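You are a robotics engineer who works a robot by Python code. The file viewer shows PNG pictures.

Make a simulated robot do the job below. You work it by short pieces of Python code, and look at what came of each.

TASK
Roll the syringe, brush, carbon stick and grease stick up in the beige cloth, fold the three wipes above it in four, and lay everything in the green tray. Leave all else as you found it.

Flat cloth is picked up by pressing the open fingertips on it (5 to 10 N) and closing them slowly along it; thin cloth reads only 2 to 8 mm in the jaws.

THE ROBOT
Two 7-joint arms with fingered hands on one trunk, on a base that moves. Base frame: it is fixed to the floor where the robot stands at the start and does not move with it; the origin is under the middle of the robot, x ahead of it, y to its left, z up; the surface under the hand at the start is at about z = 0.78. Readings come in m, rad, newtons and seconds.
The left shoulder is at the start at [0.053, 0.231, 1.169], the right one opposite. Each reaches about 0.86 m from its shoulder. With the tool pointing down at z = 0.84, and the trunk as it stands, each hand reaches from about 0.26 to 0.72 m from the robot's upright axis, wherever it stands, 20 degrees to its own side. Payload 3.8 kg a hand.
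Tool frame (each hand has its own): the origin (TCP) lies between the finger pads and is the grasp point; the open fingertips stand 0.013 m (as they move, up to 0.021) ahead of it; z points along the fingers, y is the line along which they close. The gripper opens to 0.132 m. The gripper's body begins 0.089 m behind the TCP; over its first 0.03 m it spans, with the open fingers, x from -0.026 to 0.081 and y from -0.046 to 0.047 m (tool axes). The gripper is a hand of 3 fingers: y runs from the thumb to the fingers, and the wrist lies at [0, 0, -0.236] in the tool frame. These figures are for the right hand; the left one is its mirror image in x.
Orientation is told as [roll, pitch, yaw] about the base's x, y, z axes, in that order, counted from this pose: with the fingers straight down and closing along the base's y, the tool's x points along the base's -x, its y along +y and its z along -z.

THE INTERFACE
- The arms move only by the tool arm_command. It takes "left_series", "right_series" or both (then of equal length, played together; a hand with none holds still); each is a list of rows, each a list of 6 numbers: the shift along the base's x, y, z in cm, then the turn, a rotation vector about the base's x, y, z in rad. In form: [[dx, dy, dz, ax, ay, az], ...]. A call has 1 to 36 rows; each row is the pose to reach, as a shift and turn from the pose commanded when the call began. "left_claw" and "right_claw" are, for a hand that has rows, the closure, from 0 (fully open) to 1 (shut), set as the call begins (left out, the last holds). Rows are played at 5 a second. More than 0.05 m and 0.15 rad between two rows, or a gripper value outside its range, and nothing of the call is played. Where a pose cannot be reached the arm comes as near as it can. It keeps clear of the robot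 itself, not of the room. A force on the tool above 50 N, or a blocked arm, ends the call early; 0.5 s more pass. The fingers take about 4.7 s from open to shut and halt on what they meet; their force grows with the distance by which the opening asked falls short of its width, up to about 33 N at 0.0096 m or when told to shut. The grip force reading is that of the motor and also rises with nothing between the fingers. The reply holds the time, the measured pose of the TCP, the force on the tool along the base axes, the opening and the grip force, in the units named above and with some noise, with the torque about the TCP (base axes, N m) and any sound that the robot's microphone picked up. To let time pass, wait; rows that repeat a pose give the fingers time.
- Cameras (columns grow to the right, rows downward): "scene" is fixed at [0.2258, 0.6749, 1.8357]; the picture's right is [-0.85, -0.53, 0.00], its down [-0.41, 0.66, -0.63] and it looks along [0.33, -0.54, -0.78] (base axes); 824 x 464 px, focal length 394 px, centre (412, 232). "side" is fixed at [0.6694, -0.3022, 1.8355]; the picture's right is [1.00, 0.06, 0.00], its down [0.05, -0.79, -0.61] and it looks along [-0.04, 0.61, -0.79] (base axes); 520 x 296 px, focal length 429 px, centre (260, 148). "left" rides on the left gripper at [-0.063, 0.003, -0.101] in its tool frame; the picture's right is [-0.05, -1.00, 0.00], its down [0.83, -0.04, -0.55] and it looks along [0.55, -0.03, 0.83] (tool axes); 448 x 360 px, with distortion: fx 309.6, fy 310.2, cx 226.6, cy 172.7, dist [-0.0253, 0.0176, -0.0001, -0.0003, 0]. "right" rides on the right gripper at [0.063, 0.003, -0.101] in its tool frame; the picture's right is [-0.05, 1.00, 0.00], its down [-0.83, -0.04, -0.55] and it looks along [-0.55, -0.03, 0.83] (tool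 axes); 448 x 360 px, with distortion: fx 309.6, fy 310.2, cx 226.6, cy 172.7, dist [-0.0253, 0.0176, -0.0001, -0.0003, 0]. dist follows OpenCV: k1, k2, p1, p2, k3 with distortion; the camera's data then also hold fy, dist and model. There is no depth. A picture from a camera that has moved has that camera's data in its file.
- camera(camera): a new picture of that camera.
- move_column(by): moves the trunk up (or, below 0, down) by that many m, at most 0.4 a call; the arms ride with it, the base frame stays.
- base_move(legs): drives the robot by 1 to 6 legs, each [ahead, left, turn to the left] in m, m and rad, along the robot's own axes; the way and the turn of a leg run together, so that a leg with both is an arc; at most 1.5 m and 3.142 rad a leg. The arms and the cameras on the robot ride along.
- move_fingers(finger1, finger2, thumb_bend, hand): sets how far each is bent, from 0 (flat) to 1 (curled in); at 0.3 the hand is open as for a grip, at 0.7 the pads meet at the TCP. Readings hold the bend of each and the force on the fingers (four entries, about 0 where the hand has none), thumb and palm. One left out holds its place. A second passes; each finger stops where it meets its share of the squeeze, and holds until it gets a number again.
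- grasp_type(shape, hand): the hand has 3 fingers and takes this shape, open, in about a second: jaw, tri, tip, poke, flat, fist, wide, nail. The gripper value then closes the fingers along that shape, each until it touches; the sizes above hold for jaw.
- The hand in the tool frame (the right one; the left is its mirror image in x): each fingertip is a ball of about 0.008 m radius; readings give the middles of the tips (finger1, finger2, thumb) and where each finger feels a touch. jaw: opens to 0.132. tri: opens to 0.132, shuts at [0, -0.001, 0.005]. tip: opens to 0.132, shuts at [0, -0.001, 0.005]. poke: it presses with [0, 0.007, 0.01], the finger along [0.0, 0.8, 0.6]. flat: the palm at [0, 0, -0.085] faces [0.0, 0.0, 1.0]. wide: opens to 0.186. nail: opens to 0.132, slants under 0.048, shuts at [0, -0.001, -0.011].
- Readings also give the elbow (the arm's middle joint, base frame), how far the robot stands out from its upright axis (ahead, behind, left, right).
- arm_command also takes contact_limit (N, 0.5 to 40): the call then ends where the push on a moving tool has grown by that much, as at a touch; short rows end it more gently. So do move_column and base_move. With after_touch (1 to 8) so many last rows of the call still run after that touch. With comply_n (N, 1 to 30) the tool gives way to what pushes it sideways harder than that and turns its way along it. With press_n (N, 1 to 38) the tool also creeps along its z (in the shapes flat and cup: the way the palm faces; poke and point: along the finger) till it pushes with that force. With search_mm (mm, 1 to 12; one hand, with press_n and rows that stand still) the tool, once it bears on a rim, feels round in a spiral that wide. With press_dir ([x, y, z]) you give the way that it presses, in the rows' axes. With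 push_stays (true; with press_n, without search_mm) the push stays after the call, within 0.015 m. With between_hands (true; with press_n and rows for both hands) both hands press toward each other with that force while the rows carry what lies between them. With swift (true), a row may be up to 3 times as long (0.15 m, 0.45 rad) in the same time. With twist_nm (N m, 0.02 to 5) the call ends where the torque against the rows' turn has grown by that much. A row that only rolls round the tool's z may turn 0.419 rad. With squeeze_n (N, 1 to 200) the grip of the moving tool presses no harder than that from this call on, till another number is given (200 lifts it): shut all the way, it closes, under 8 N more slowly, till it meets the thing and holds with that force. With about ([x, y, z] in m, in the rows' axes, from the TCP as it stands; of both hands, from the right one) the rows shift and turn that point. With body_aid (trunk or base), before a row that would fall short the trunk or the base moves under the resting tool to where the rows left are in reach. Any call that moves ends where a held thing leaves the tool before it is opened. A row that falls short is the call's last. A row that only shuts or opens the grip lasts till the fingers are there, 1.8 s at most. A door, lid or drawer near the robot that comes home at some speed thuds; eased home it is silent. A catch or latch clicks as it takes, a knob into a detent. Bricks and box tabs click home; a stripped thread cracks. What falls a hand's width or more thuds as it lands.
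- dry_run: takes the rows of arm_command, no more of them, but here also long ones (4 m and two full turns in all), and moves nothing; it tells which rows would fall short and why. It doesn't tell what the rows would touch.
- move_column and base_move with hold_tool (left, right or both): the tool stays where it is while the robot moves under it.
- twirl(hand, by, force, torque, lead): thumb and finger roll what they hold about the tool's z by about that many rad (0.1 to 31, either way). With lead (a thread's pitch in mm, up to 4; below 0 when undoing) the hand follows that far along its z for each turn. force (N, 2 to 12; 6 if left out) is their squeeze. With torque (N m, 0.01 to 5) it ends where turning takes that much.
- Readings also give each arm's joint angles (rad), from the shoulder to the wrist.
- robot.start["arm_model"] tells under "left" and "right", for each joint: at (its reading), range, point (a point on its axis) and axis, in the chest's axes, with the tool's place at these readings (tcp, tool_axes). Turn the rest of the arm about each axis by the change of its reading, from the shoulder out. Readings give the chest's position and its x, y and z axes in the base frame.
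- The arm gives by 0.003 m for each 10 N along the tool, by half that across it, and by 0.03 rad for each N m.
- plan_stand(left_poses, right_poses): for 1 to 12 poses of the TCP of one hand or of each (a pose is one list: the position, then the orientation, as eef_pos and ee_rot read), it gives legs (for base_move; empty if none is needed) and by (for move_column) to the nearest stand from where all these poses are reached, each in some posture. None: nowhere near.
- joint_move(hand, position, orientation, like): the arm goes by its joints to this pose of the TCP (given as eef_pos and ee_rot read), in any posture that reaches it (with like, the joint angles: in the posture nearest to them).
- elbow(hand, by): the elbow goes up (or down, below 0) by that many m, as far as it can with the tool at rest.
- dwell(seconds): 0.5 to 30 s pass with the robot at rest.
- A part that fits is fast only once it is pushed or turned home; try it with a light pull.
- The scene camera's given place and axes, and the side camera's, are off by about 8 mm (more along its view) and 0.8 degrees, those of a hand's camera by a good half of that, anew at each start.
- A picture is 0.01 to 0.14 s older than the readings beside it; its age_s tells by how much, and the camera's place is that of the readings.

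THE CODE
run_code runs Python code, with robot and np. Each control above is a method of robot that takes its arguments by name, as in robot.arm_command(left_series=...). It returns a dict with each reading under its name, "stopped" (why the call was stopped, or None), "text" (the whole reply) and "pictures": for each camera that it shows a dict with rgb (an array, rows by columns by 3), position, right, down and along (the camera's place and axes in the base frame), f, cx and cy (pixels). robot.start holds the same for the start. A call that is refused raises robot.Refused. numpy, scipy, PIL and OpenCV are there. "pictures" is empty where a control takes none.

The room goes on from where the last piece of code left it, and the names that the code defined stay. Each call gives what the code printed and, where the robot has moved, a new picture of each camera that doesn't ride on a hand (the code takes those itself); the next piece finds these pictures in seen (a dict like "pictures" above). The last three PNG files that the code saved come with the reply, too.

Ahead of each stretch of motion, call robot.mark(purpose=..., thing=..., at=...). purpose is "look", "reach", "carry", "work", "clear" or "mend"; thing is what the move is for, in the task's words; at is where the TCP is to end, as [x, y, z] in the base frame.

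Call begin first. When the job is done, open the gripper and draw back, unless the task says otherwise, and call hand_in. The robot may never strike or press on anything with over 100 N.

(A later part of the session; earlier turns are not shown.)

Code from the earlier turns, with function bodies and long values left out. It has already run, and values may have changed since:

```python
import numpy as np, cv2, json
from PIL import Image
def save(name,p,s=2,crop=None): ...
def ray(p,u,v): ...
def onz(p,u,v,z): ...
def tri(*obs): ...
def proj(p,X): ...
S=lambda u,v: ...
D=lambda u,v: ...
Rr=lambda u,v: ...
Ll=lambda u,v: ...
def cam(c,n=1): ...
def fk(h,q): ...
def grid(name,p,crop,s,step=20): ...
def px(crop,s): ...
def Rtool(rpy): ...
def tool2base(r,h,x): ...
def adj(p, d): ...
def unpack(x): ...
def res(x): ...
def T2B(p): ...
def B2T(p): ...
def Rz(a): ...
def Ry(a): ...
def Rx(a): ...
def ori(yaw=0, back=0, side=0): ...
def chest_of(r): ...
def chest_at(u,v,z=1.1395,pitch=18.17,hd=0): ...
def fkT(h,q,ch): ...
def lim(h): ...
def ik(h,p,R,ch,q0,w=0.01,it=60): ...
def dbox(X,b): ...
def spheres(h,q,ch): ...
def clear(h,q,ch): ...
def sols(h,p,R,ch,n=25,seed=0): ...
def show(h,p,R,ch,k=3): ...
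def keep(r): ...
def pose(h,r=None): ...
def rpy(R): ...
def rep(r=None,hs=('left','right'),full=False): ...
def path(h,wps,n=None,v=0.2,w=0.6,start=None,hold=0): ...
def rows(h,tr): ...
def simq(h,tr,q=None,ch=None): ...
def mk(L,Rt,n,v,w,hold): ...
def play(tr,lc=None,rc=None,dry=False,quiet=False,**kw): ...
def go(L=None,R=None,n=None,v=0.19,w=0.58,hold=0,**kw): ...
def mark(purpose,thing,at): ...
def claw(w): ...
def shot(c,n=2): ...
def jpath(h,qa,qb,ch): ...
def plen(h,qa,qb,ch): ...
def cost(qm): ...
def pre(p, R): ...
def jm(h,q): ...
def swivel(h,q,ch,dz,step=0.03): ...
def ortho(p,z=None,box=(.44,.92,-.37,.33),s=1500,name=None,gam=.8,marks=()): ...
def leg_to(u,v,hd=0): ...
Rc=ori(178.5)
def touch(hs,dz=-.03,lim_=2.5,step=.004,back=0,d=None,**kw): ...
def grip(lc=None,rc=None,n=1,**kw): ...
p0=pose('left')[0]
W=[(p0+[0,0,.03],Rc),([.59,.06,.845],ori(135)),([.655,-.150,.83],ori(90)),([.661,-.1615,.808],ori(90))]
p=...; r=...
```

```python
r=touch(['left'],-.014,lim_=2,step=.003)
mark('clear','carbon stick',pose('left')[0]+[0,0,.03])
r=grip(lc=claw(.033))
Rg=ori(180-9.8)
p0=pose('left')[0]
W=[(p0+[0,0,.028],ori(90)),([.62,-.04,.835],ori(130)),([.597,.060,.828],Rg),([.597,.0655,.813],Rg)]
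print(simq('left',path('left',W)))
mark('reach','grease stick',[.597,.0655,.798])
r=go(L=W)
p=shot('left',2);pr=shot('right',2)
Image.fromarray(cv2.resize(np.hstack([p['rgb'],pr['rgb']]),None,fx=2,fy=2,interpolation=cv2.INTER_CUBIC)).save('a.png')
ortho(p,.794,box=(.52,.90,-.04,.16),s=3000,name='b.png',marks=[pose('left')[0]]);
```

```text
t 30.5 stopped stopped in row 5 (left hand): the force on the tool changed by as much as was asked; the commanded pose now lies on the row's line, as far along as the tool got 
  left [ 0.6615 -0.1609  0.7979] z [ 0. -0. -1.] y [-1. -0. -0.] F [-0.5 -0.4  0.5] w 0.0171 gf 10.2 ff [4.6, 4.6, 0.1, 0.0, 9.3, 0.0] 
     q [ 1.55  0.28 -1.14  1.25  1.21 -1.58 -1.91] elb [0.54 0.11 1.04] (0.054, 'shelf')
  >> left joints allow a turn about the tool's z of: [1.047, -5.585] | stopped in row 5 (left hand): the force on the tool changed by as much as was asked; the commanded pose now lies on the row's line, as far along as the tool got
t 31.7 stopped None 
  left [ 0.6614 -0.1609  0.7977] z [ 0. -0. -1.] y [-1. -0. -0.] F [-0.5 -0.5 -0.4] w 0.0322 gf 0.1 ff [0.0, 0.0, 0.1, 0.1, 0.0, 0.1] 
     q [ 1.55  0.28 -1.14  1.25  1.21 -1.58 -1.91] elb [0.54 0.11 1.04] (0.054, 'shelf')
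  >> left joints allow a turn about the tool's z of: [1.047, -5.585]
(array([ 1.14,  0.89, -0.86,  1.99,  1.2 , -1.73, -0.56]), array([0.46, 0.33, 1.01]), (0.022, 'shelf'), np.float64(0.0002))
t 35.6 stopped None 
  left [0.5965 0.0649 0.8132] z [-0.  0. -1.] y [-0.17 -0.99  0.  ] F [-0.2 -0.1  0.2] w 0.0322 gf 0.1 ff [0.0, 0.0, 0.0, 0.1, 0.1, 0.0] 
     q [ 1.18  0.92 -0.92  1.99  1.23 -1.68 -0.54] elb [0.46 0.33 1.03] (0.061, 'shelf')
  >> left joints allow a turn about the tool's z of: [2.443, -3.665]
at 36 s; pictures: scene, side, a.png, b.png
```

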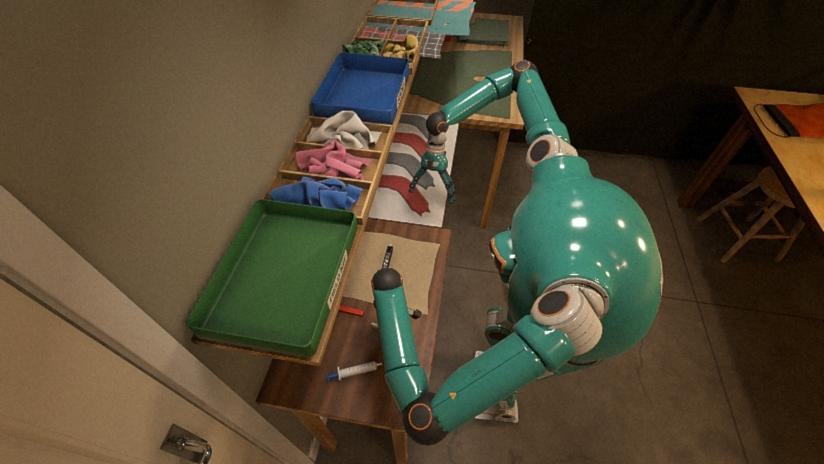

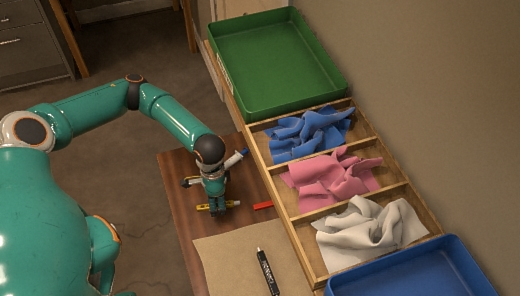

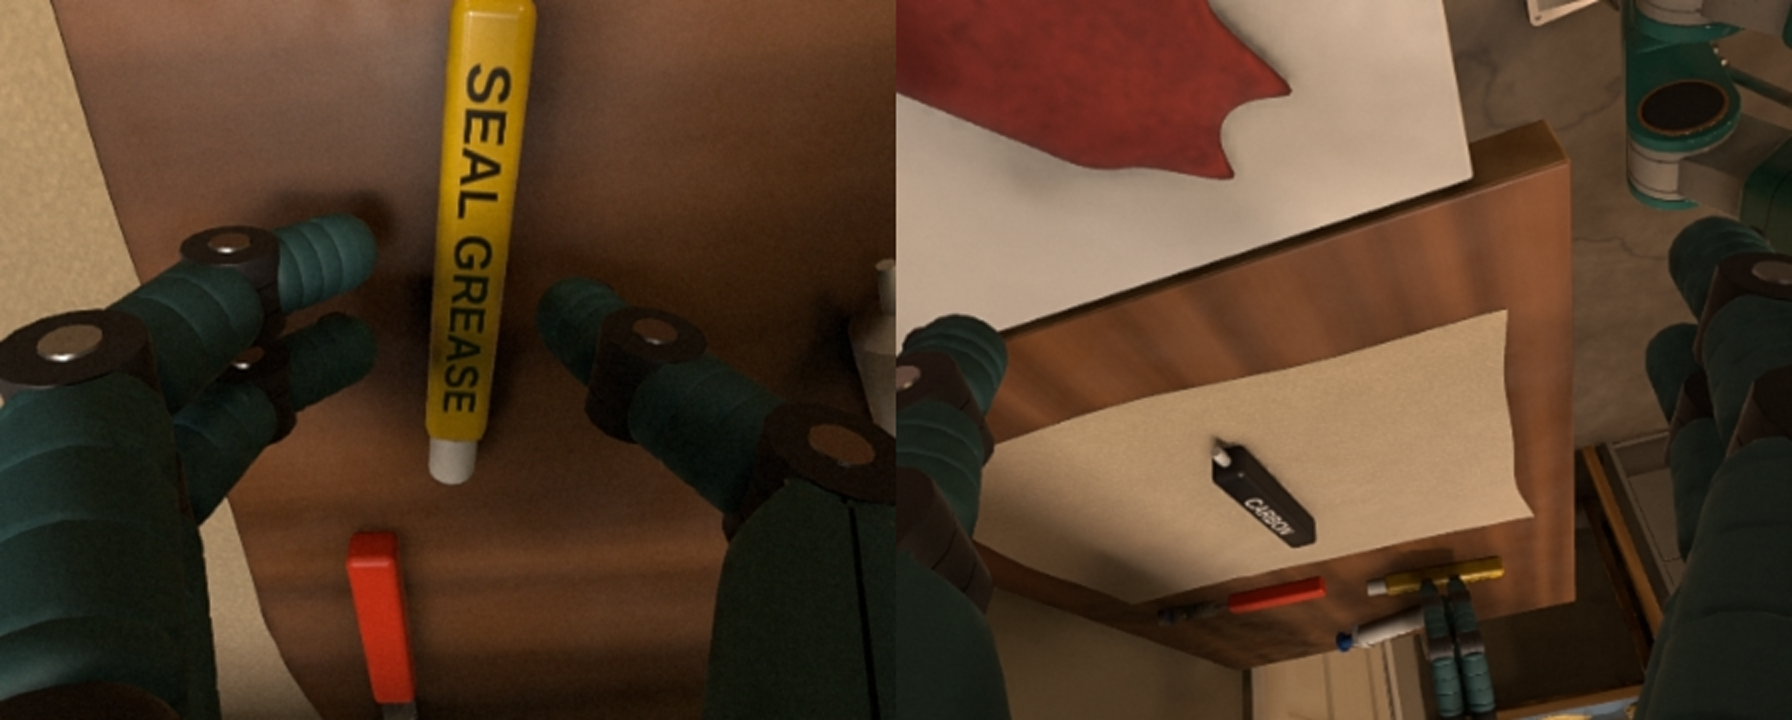

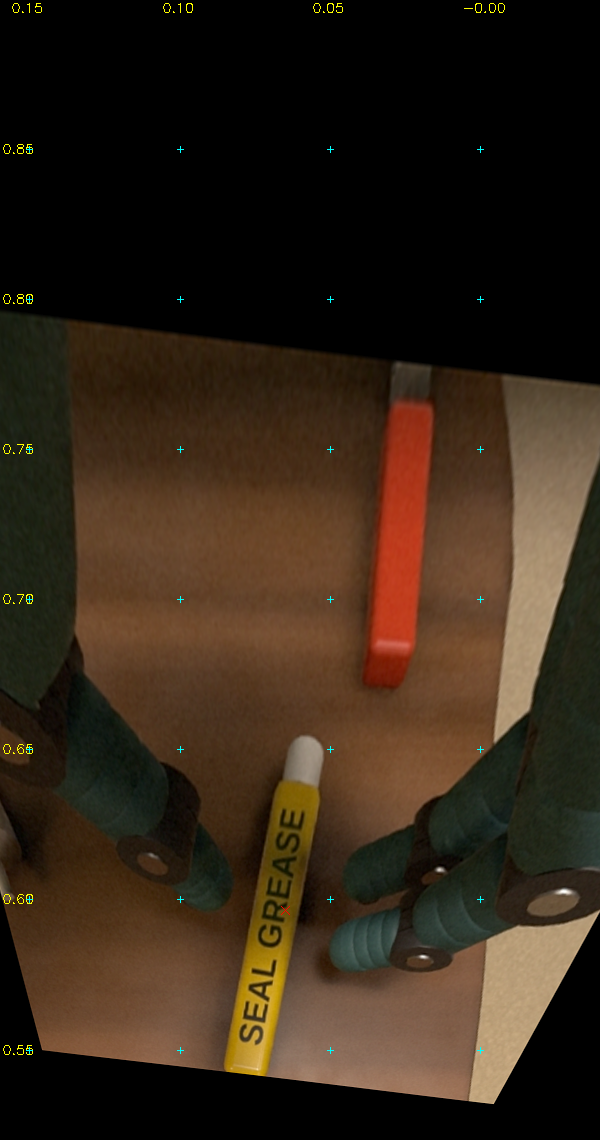

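```python
r=go(L=[([.597,.0667,.7975],Rg)],n=3,quiet=True)
r=grip(lc=1,squeeze_n=10)
p0=pose('left')[0]
W=[(p0+[0,0,.028],Rg),([.60,-.05,.835],ori(128)),([.619,-.166,.826],ori(90)),([.621,-.171,.806],ori(90))]
print(simq('left',path('left',W)))
if .010<r['left_grip_width']<.024 and r['left_grasp_force']>4:
    mark('carry','grease stick',[.621,-.171,.798])
    r=go(L=W)
    p=shot('left',2);pr=shot('right',2)
    Image.fromarray(cv2.resize(np.hstack([p['rgb'],pr['rgb']]),None,fx=2,fy=2,interpolation=cv2.INTER_CUBIC)).save('a.png')
    grid('b.png',pr,(130,190,290,330),6)
```

```text
t 38.0 stopped None 
  left [0.5972 0.067  0.7973] z [-0.  0. -1.] y [-0.17 -0.99  0.  ] F [-0.1 -0.2  0. ] w 0.0128 gf 9.9 ff [4.1, 4.7, 0.0, 0.0, 8.7, 0.0] 
     q [ 1.16  0.92 -0.94  1.97  1.2  -1.65 -0.56] elb [0.46 0.33 1.02] (0.074, 'shelf')
  >> left joints allow a turn about the tool's z of: [2.443, -3.665]
(array([ 1.56,  0.3 , -1.19,  1.42,  1.24, -1.59, -1.76]), array([0.54, 0.12, 1.05]), (0.037, 'shelf'), np.float64(0.0001))
t 41.9 stopped None 
  left [ 0.6209 -0.1711  0.8058] z [ 0. -0. -1.] y [-1. -0. -0.] F [-0.1 -0.3 -0.2] w 0.0128 gf 9.4 ff [4.1, 4.7, 0.0, 0.0, 8.9, 0.0] 
     q [ 1.55  0.3  -1.19  1.42  1.23 -1.59 -1.76] elb [0.54 0.12 1.04] (0.056, 'shelf')
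  >> left joints allow a turn about the tool's z of: [1.222, -5.061]
at 42 s; pictures: scene, side, a.png, b.png
```

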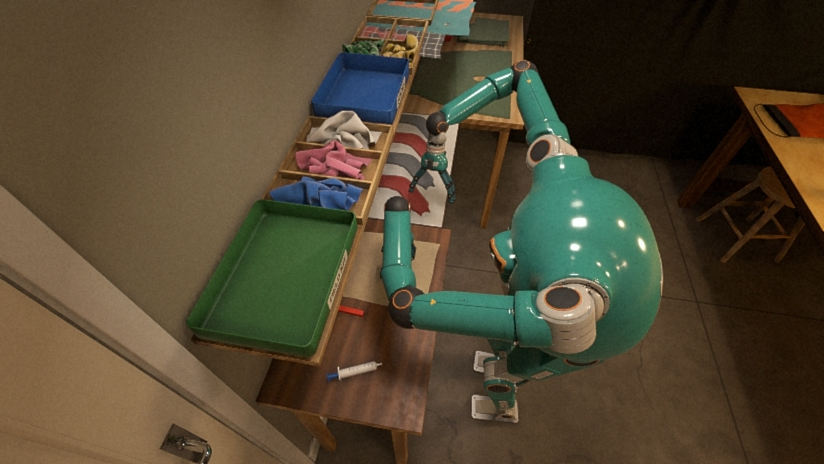

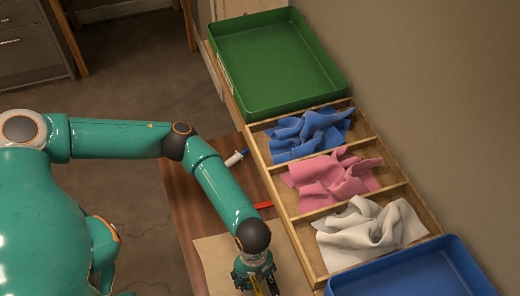

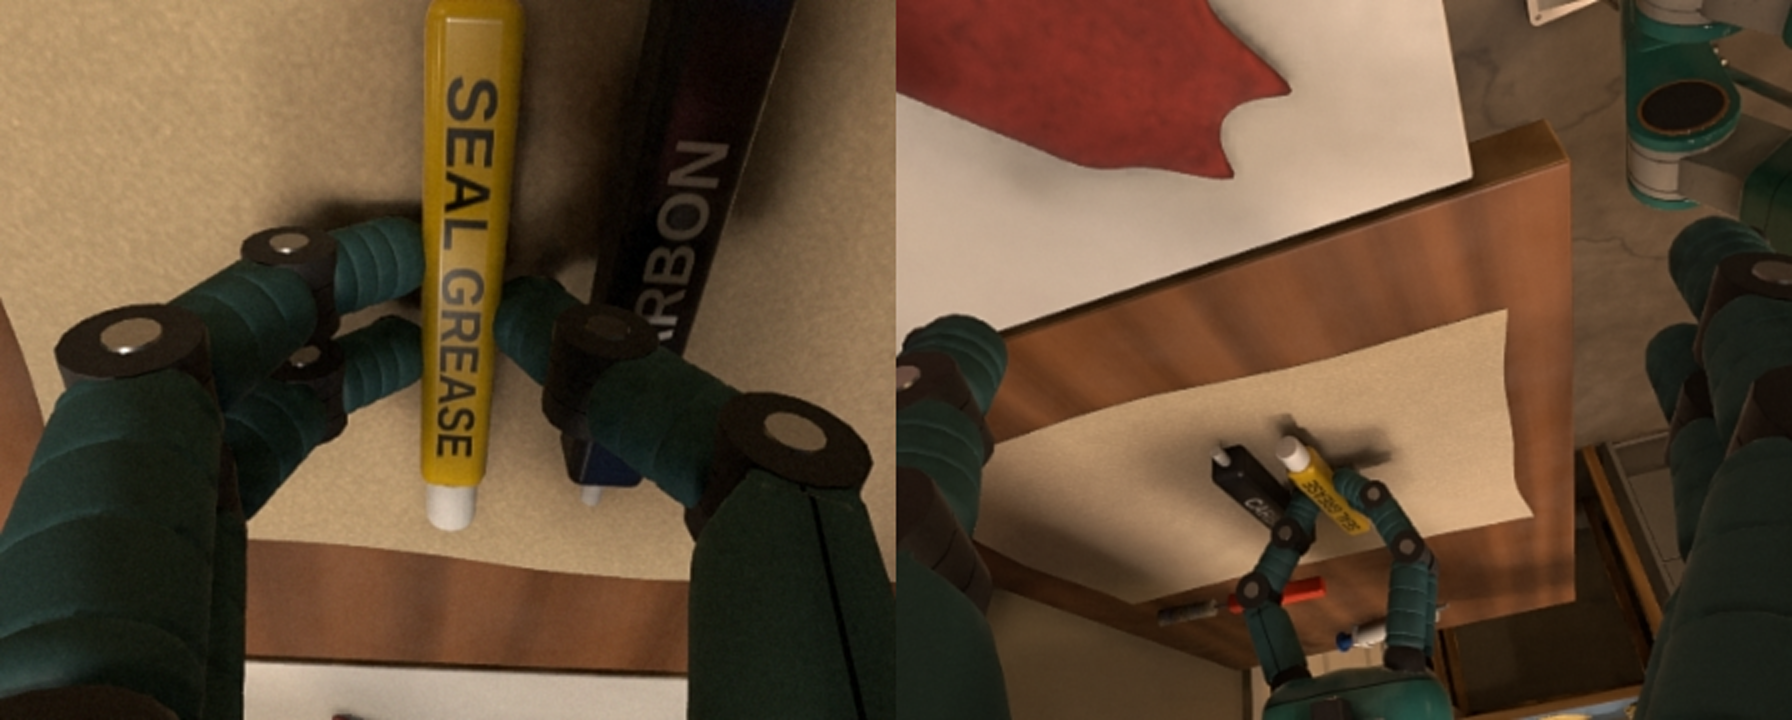

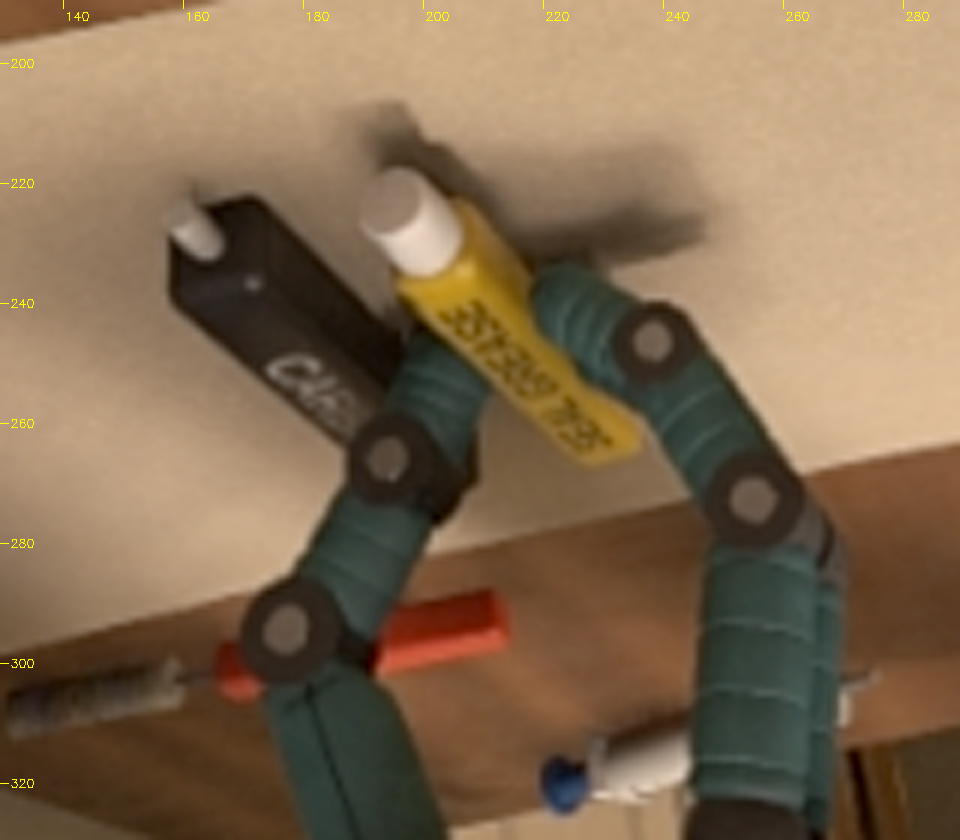

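```python
def onplane(p,uv,n,pt):
    o,d=ray(p,*uv);n=np.array(n,float);return o+d*((np.array(pt)-o)@n)/(d@n)
f=px((130,190),6);pl_,Rl_=pose('left')
for nm,xy,dv in [('th dip',(388,459),-.009),('th pip',(287,630),-.009),('f dip',(653,342),-.021),('f pip',(754,498),-.021),('f tip',(568,298),-.012)]:
    X=onplane(pr,f(*xy),[0,1,0],pl_+[0,dv,0]);print(nm,Rl_.T@(X-pl_))
r=touch(['left'],-.012,lim_=2,step=.003)
p0=pose('left')[0]
mark('clear','grease stick',p0+[0,0,.03])
r=go(L=[(p0+[-.002,0,.0005],ori(90))],n=3,lc=claw(.023))
Rb=ori(180-5.5,6)
p0=pose('left')[0]
W=[(p0+[-.001,0,.028],ori(90)),([.66,-.06,.83],ori(130,3)),([.700,.022,.825],Rb),([.706,.0265,.812],Rb)]
print(simq('left',path('left',W)))
```

```text
th dip [ 0.0092 -0.0285 -0.0146]
th pip [ 0.0093 -0.0492 -0.0417]
f dip [ 0.0209  0.0266 -0.0092]
f pip [ 0.021   0.0398 -0.0401]
f tip [0.0119 0.0099 0.0073]
t 43.4 stopped stopped in row 4 (left hand): the force on the tool changed by as much as was asked; the commanded pose now lies on the row's line, as far along as the tool got 
  left [ 0.6216 -0.1711  0.7965] z [ 0. -0. -1.] y [-1.   -0.01 -0.  ] F [ 0.5 -0.1  1.1] w 0.013 gf 10.3 ff [4.7, 4.8, 0.0, 0.1, 9.9, 0.0] 
     q [ 1.54  0.3  -1.2   1.41  1.22 -1.58 -1.76] elb [0.53 0.12 1.04] (0.064, 'shelf')
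  >> left joints allow a turn about the tool's z of: [1.222, -5.061] | stopped in row 4 (left hand): the force on the tool changed by as much as was asked; the commanded pose now lies on the row's line, as far along as the tool got
t 44.4 stopped None 
  left [ 0.6196 -0.1715  0.7967] z [ 0. -0. -1.] y [-1.    0.01 -0.  ] F [-0.2 -0.3  0. ] w 0.0206 gf 0.1 ff [0.0, 0.0, 0.0, 0.0, 0.1, 0.1] 
     q [ 1.54  0.3  -1.2   1.41  1.22 -1.58 -1.77] elb [0.53 0.12 1.04] (0.065, 'shelf')
  >> left joints allow a turn about the tool's z of: [1.222, -5.061]
(array([ 1.32,  0.72, -0.94,  1.59,  1.11, -1.61, -0.64]), array([0.5 , 0.27, 1.03]), (0.025, 'shelf'), np.float64(0.0002))
at 44 s; pictures: scene, side
```

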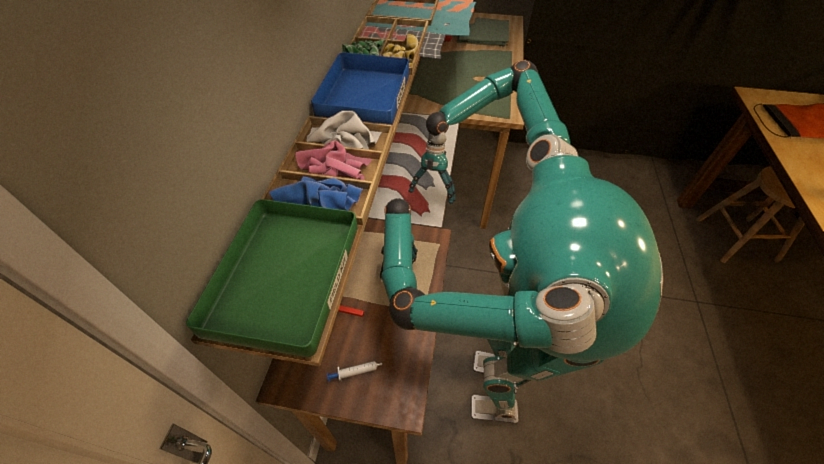

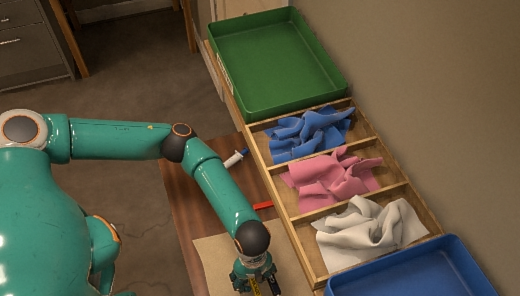

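```python
r=go(L=[(p0+[-.001,0,.026],ori(90))],n=3,quiet=True)
Rb=ori(180-5.0)
W=[([.65,-.06,.828],ori(130)),([.700,.022,.822],Rb),([.705,.0270,.812],Rb)]
mark('reach','brush',[.705,.027,.797])
r=go(L=W,lc=claw(.033))
p=shot('left',2);pr=shot('right',2)
Image.fromarray(cv2.resize(np.hstack([p['rgb'],pr['rgb']]),None,fx=2,fy=2,interpolation=cv2.INTER_CUBIC)).save('a.png')
ortho(p,.794,box=(.62,.90,-.06,.12),s=3000,name='b.png',marks=[pose('left')[0]]);
ortho(shot('side',3),.792,box=(.5,.76,-.22,.0),s=3000,name='c.png');
```

```text
t 49.1 stopped None 
  left [0.7052 0.0276 0.8119] z [-0. -0. -1.] y [-0.09 -1.    0.  ] F [-0.3 -0.3  0.1] w 0.0325 gf 0.0 ff [0.0, 0.0, 0.1, 0.1, 0.1, 0.0] 
     q [ 1.34  0.69 -0.93  1.48  1.19 -1.66 -0.7 ] elb [0.51 0.26 1.03] (0.041, 'shelf')
  >> left joints allow a turn about the tool's z of: [2.269, -3.84]
at 49 s; pictures: scene, side, a.png, b.png, c.png
```

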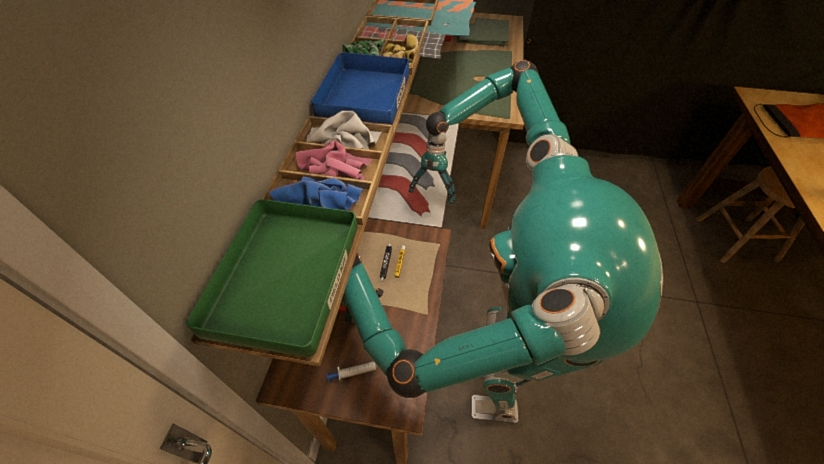

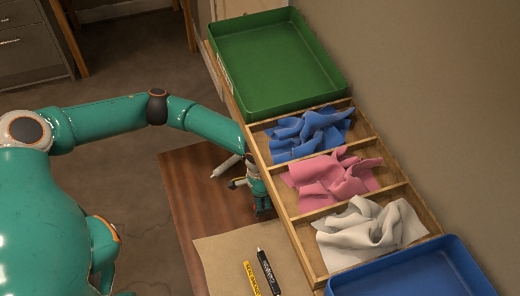

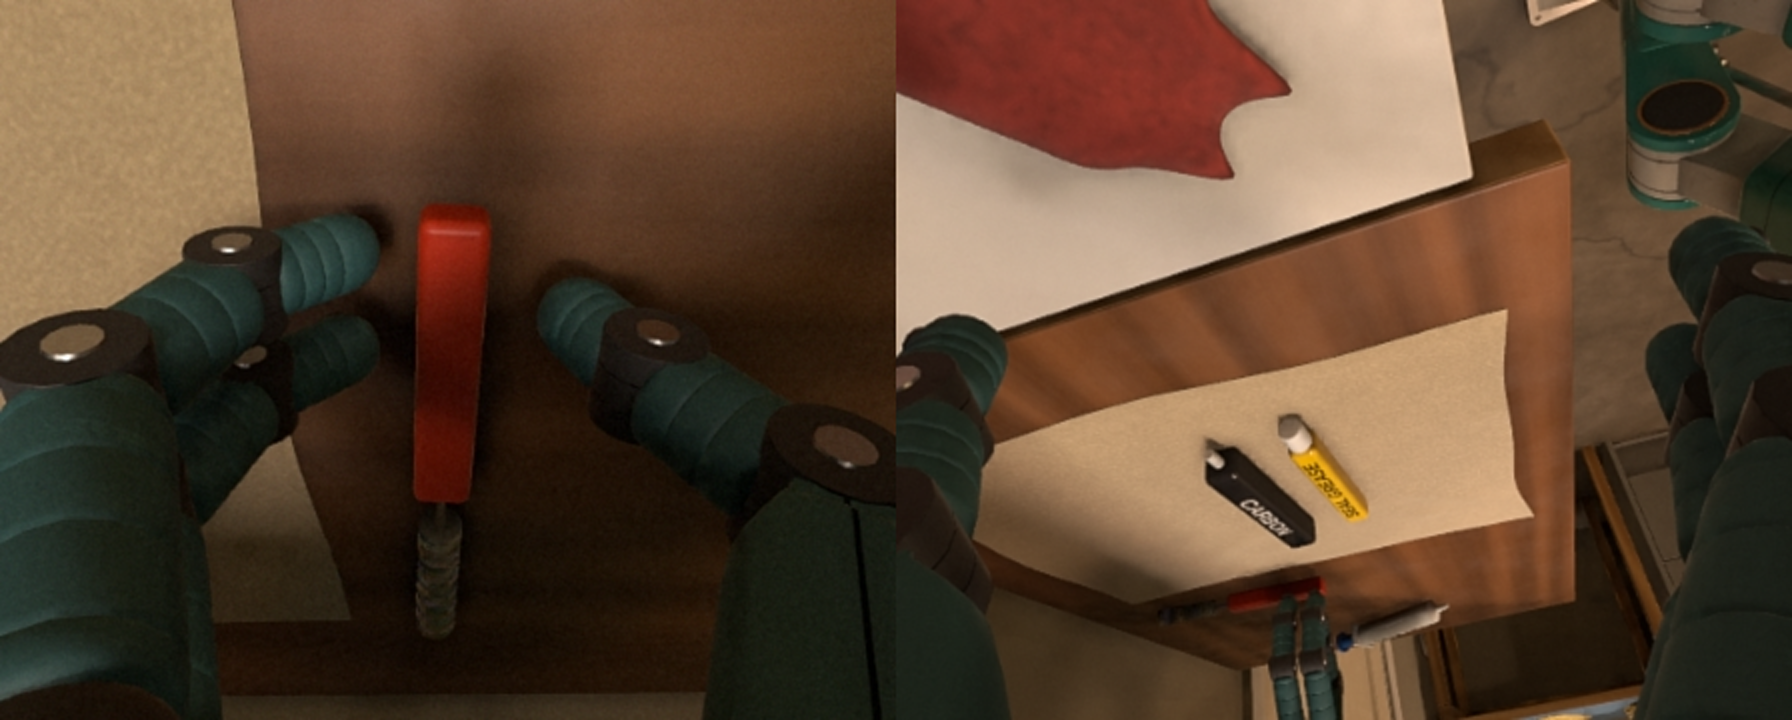

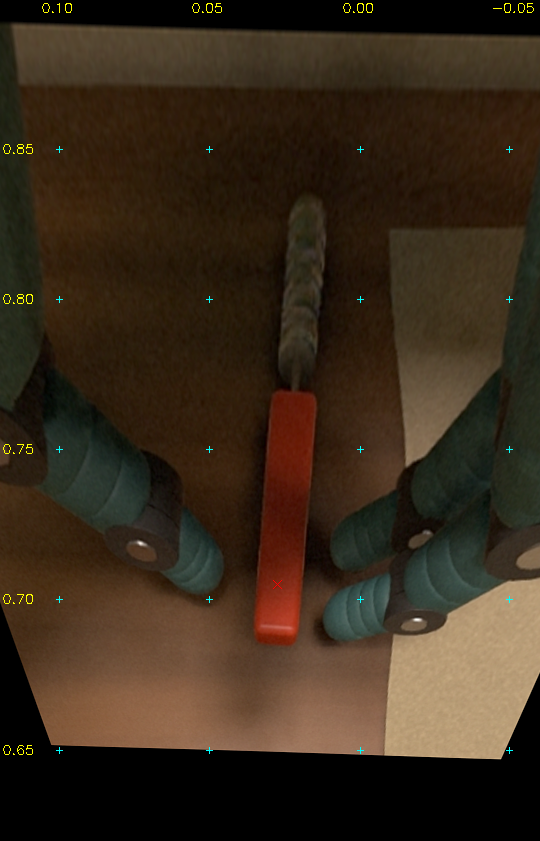

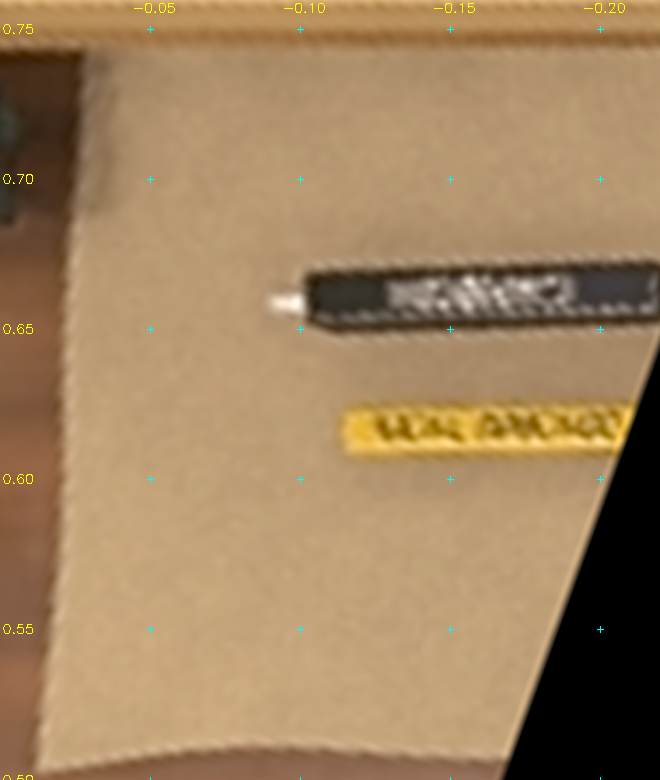

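```python
r=go(L=[([.709,.0258,.7970],Rb)],n=3,quiet=True)
r=grip(lc=1,squeeze_n=12)
p0=pose('left')[0]
W=[(p0+[0,0,.024],Rb),([.655,-.03,.835],ori(130)),([.637,-.080,.826],ori(90)),([.6365,-.082,.812],ori(90))]
print(simq('left',path('left',W)))
if .009<r['left_grip_width']<.024 and r['left_grasp_force']>4:
    mark('carry','brush',[.6365,-.082,.798])
    r=go(L=W)
    p=shot('left',2);pr=shot('right',2)
    Image.fromarray(cv2.resize(np.hstack([p['rgb'],pr['rgb']]),None,fx=2,fy=2,interpolation=cv2.INTER_CUBIC)).save('a.png')
```

```text
t 51.6 stopped None 
  left [0.7092 0.0258 0.7973] z [-0. -0. -1.] y [-0.09 -1.    0.  ] F [-0.2 -0.   0.3] w 0.011 gf 12.1 ff [5.4, 6.4, 0.0, 0.0, 11.8, 0.1] 
     q [ 1.33  0.67 -0.94  1.44  1.18 -1.63 -0.72] elb [0.51 0.25 1.02] (0.055, 'shelf')
  >> left joints allow a turn about the tool's z of: [2.269, -4.014]
(array([ 1.47,  0.54, -1.13,  1.61,  1.24, -1.62, -1.83]), array([0.53, 0.2 , 1.04]), (0.019, 'shelf'), np.float64(0.0002))
t 55.6 stopped None 
  left [ 0.6359 -0.0823  0.8117] z [ 0.  0. -1.] y [-1.   -0.01 -0.  ] F [-0.2 -0.2  0. ] w 0.0107 gf 11.5 ff [5.4, 6.1, 0.1, 0.0, 11.5, 0.0] 
     q [ 1.47  0.54 -1.13  1.61  1.24 -1.62 -1.82] elb [0.53 0.2  1.04] (0.045, 'shelf')
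  >> left joints allow a turn about the tool's z of: [1.222, -5.061]
at 56 s; pictures: scene, side, a.png
```

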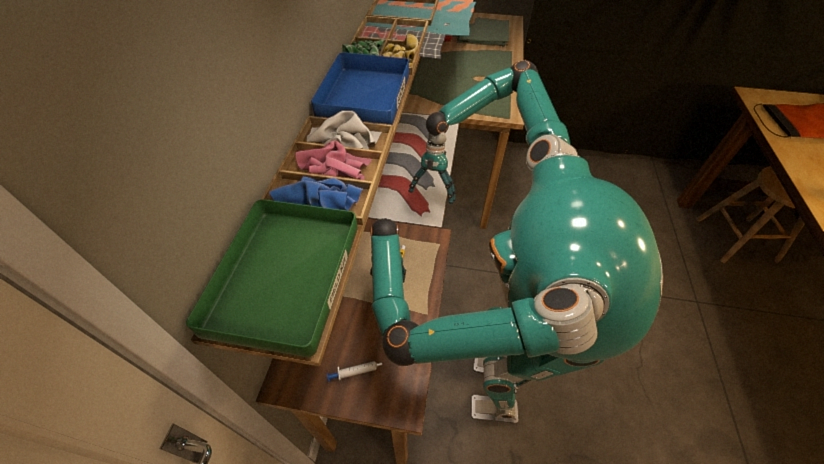

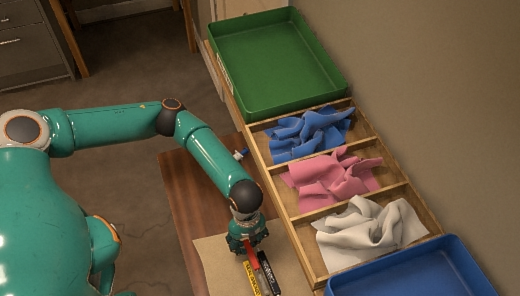

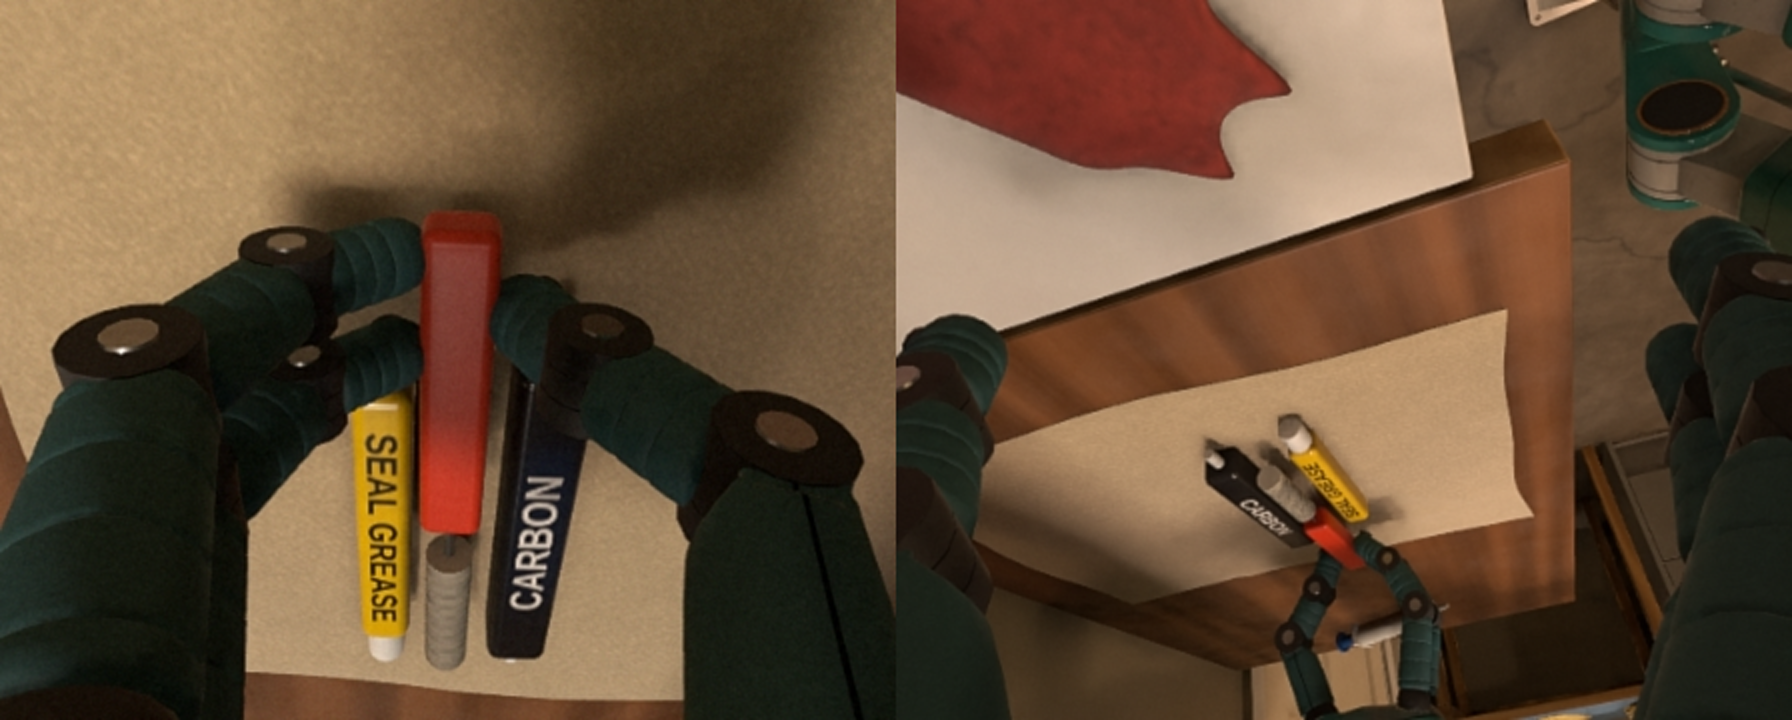

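```python
r=touch(['left'],-.018,lim_=2,step=.0035)
p0=pose('left')[0]
mark('clear','brush',p0+[0,0,.03])
r=go(L=[(p0+[-.001,0,.0005],ori(90))],n=2,lc=claw(.021),quiet=True)
r=go(L=[(p0+[-.001,.002,.026],ori(90))],n=3,quiet=True)
Rs=ori(202.2)
W=[([.64,.06,.835],ori(146)),([.666,.184,.828],Rs),([.6687,.190,.818],Rs)]
print(simq('left',path('left',W)))
mark('reach','syringe',[.6687,.190,.798])
r=go(L=W,lc=claw(.042))
p=shot('left',2);pr=shot('right',2)
Image.fromarray(cv2.resize(np.hstack([p['rgb'],pr['rgb']]),None,fx=2,fy=2,interpolation=cv2.INTER_CUBIC)).save('a.png')
ortho(p,.794,box=(.58,.80,.10,.30),s=3000,name='b.png',marks=[pose('left')[0]]);
ortho(shot('scene',3),.792,box=(.5,.76,-.30,.0),s=3000,name='c.png');
```

```text
t 57.5 stopped stopped in row 6 (left hand): the force on the tool changed by as much as was asked; the commanded pose now lies on the row's line, as far along as the tool got 
  left [ 0.6359 -0.0824  0.7964] z [ 0.  0. -1.] y [-1.   -0.01 -0.  ] F [ 0.  -0.2  0.9] w 0.011 gf 12.2 ff [5.4, 6.2, 0.0, 0.1, 11.8, 0.1] 
     q [ 1.45  0.53 -1.15  1.59  1.22 -1.6  -1.83] elb [0.53 0.2  1.04] (0.06, 'shelf')
  >> left joints allow a turn about the tool's z of: [1.222, -5.061] | stopped in row 6 (left hand): the force on the tool changed by as much as was asked; the commanded pose now lies on the row's line, as far along as the tool got
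(array([ 1.11,  1.09, -0.78,  1.71,  1.29, -1.61, -0.42]), array([0.43, 0.37, 1.05]), (0.021, 'shelf'), np.float64(0.0002))
t 64.3 stopped None 
  left [0.6689 0.1894 0.8172] z [-0.  0. -1.] y [ 0.37 -0.93 -0.  ] F [-0.5 -0.4  0.2] w 0.0415 gf 0.0 ff [0.1, 0.1, 0.0, 0.0, 0.1, 0.0] 
     q [ 1.11  1.08 -0.77  1.7   1.28 -1.63 -0.43] elb [0.43 0.37 1.05] (0.037, 'shelf')
  >> left joints allow a turn about the tool's z of: [2.618, -3.491]
at 64 s; pictures: scene, side, a.png, b.png, c.png
```

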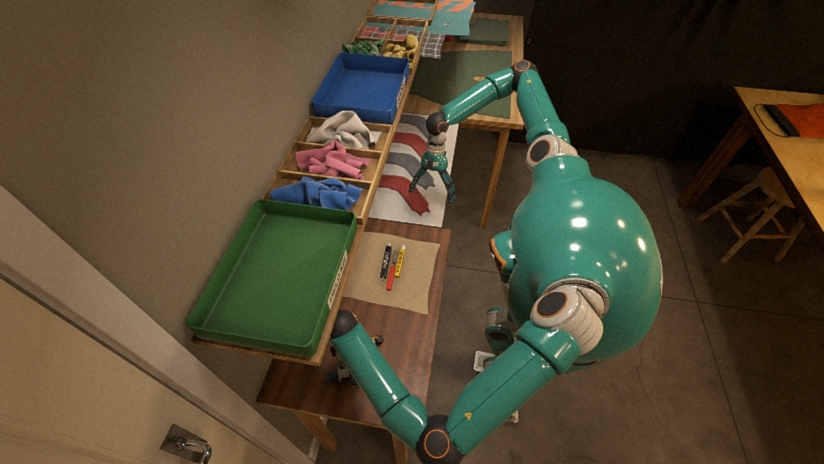

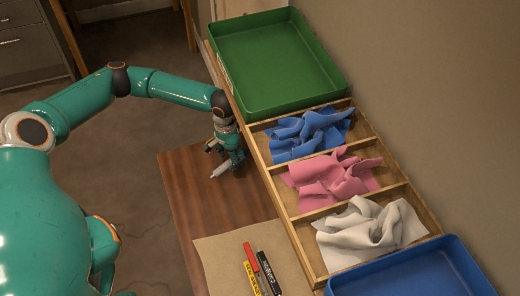

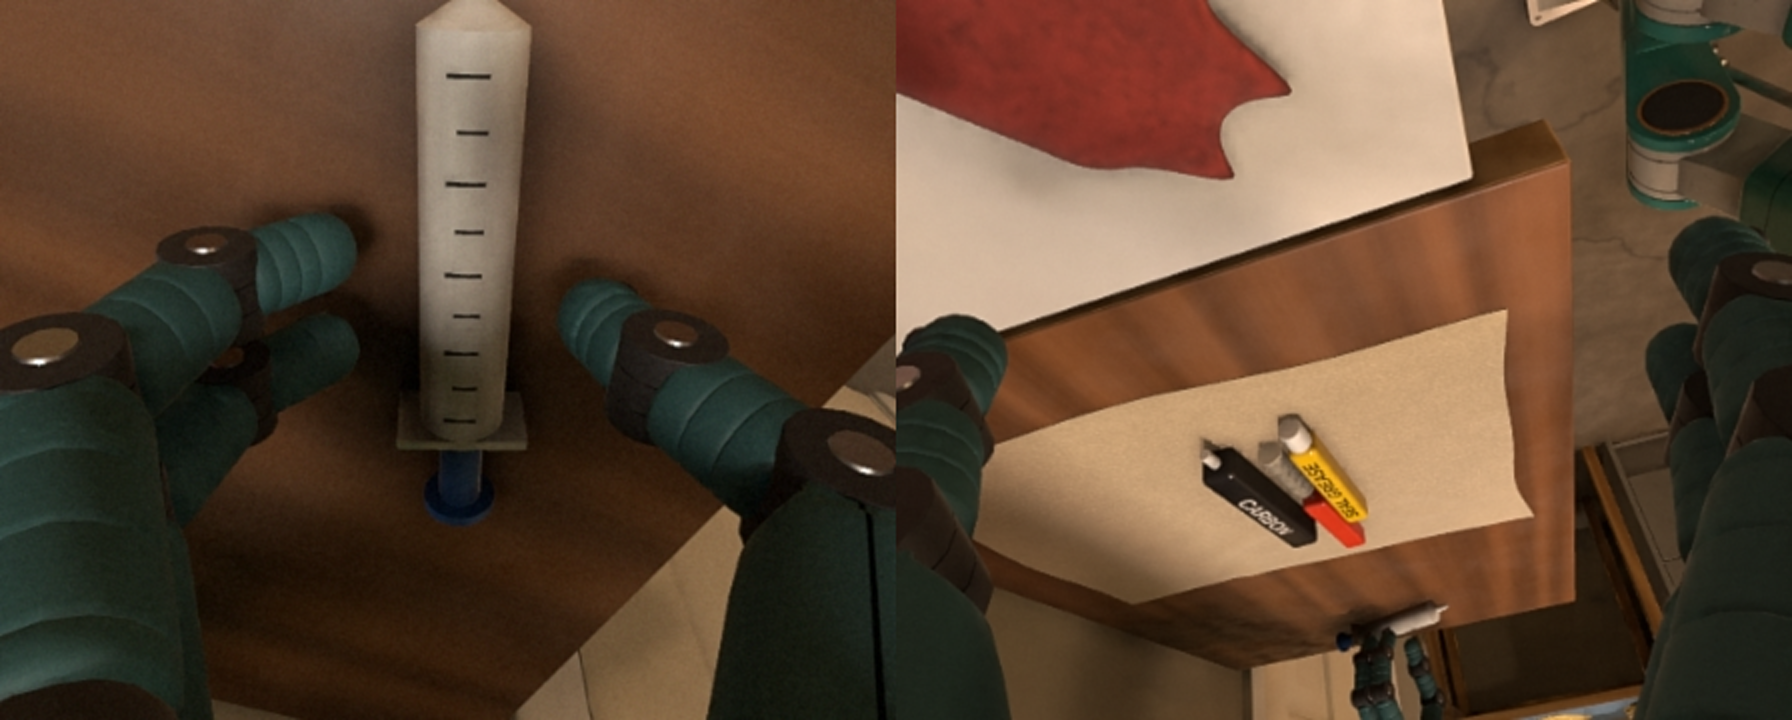

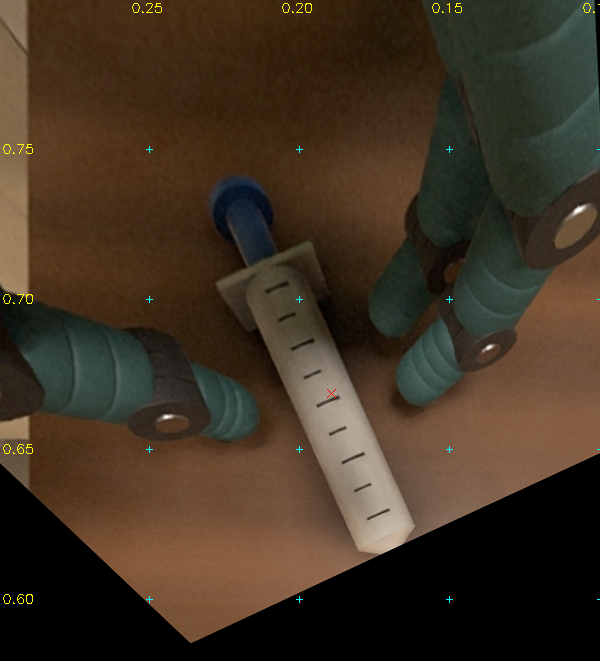

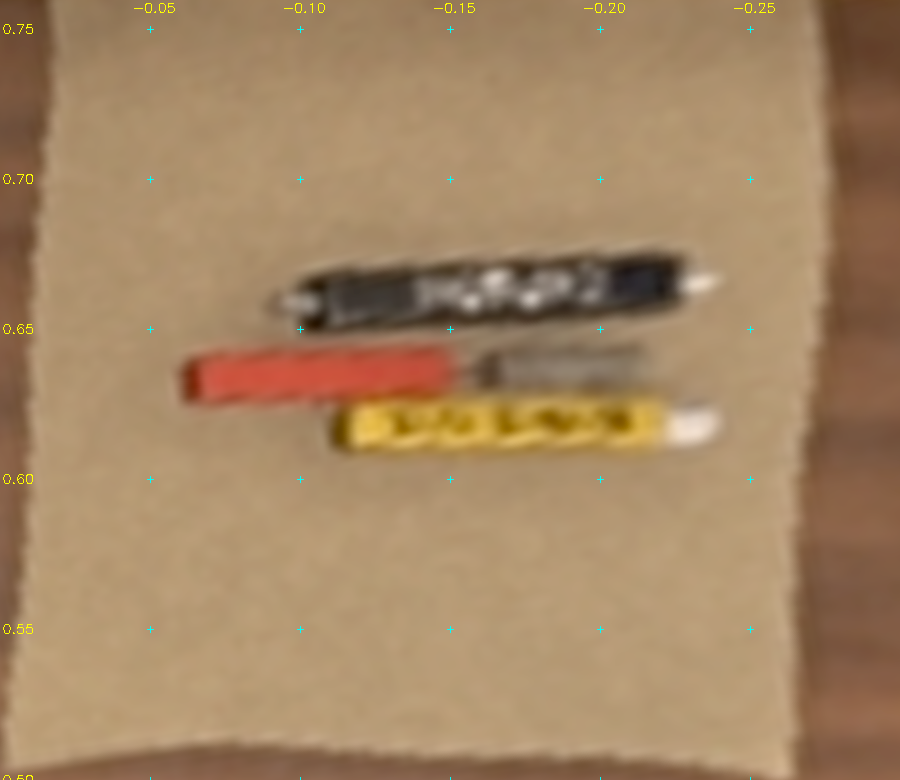

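```python
r=go(L=[([.6685,.1908,.7980],Rs)],n=3,quiet=True)
r=grip(lc=1,squeeze_n=10)
p0=pose('left')[0]
W=[(p0+[-.003,0,.026],Rs),([.615,.03,.84],ori(146)),([.636,-.140,.838],ori(91)),([.640,-.150,.822],ori(91))]
print(simq('left',path('left',W)))
if .014<r['left_grip_width']<.027 and r['left_grasp_force']>4:
    mark('carry','syringe',[.640,-.150,.813])
    r=go(L=W)
    r=touch(['left'],-.016,lim_=1.5,step=.003)
    p=shot('left',2);pr=shot('right',2)
    Image.fromarray(cv2.resize(np.hstack([p['rgb'],pr['rgb']]),None,fx=2,fy=2,interpolation=cv2.INTER_CUBIC)).save('a.png')
    grid('b.png',pr,(130,190,290,330),6)
```

```text
t 67.1 stopped None 
  left [0.6683 0.1906 0.7983] z [ 0.01 -0.   -1.  ] y [ 0.38 -0.93  0.01] F [-0.4 -0.2  0.1] w 0.0183 gf 9.9 ff [5.0, 4.8, 0.0, 0.1, 9.8, 0.0] 
     q [ 1.07  1.07 -0.78  1.69  1.25 -1.58 -0.43] elb [0.43 0.37 1.04] (0.056, 'shelf')
  >> left joints allow a turn about the tool's z of: [2.618, -3.665]
(array([ 1.55,  0.35, -1.14,  1.42,  1.24, -1.63, -1.8 ]), array([0.54, 0.13, 1.05]), (0.02, 'shelf'), np.float64(0.0001))
t 72.3 stopped None 
  left [ 0.6399 -0.1492  0.8217] z [ 0.  0. -1.] y [-1.   -0.02 -0.  ] F [-0.3 -0.2 -0.1] w 0.0168 gf 10.4 ff [4.6, 5.1, 0.1, 0.0, 9.4, 0.0] 
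     q [ 1.55  0.36 -1.14  1.42  1.24 -1.63 -1.79] elb [0.54 0.13 1.05] (0.035, 'shelf')
  >> left joints allow a turn about the tool's z of: [1.222, -5.061]
t 73.6 stopped stopped in row 4 (left hand): the force on the tool changed by as much as was asked; the commanded pose now lies on the row's line, as far along as the tool got 
  left [ 0.64   -0.1497  0.8165] z [ 0.01 -0.   -1.  ] y [-1.   -0.02 -0.  ] F [-0.1 -0.3  0.7] w 0.0168 gf 10.6 ff [4.3, 5.1, 0.0, 0.0, 9.9, 0.0] 
     q [ 1.54  0.35 -1.15  1.42  1.23 -1.62 -1.8 ] elb [0.54 0.13 1.05] (0.04, 'shelf')
  >> left joints allow a turn about the tool's z of: [1.222, -5.061] | stopped in row 4 (left hand): the force on the tool changed by as much as was asked; the commanded pose now lies on the row's line, as far along as the tool got
at 74 s; pictures: scene, side, a.png, b.png
```

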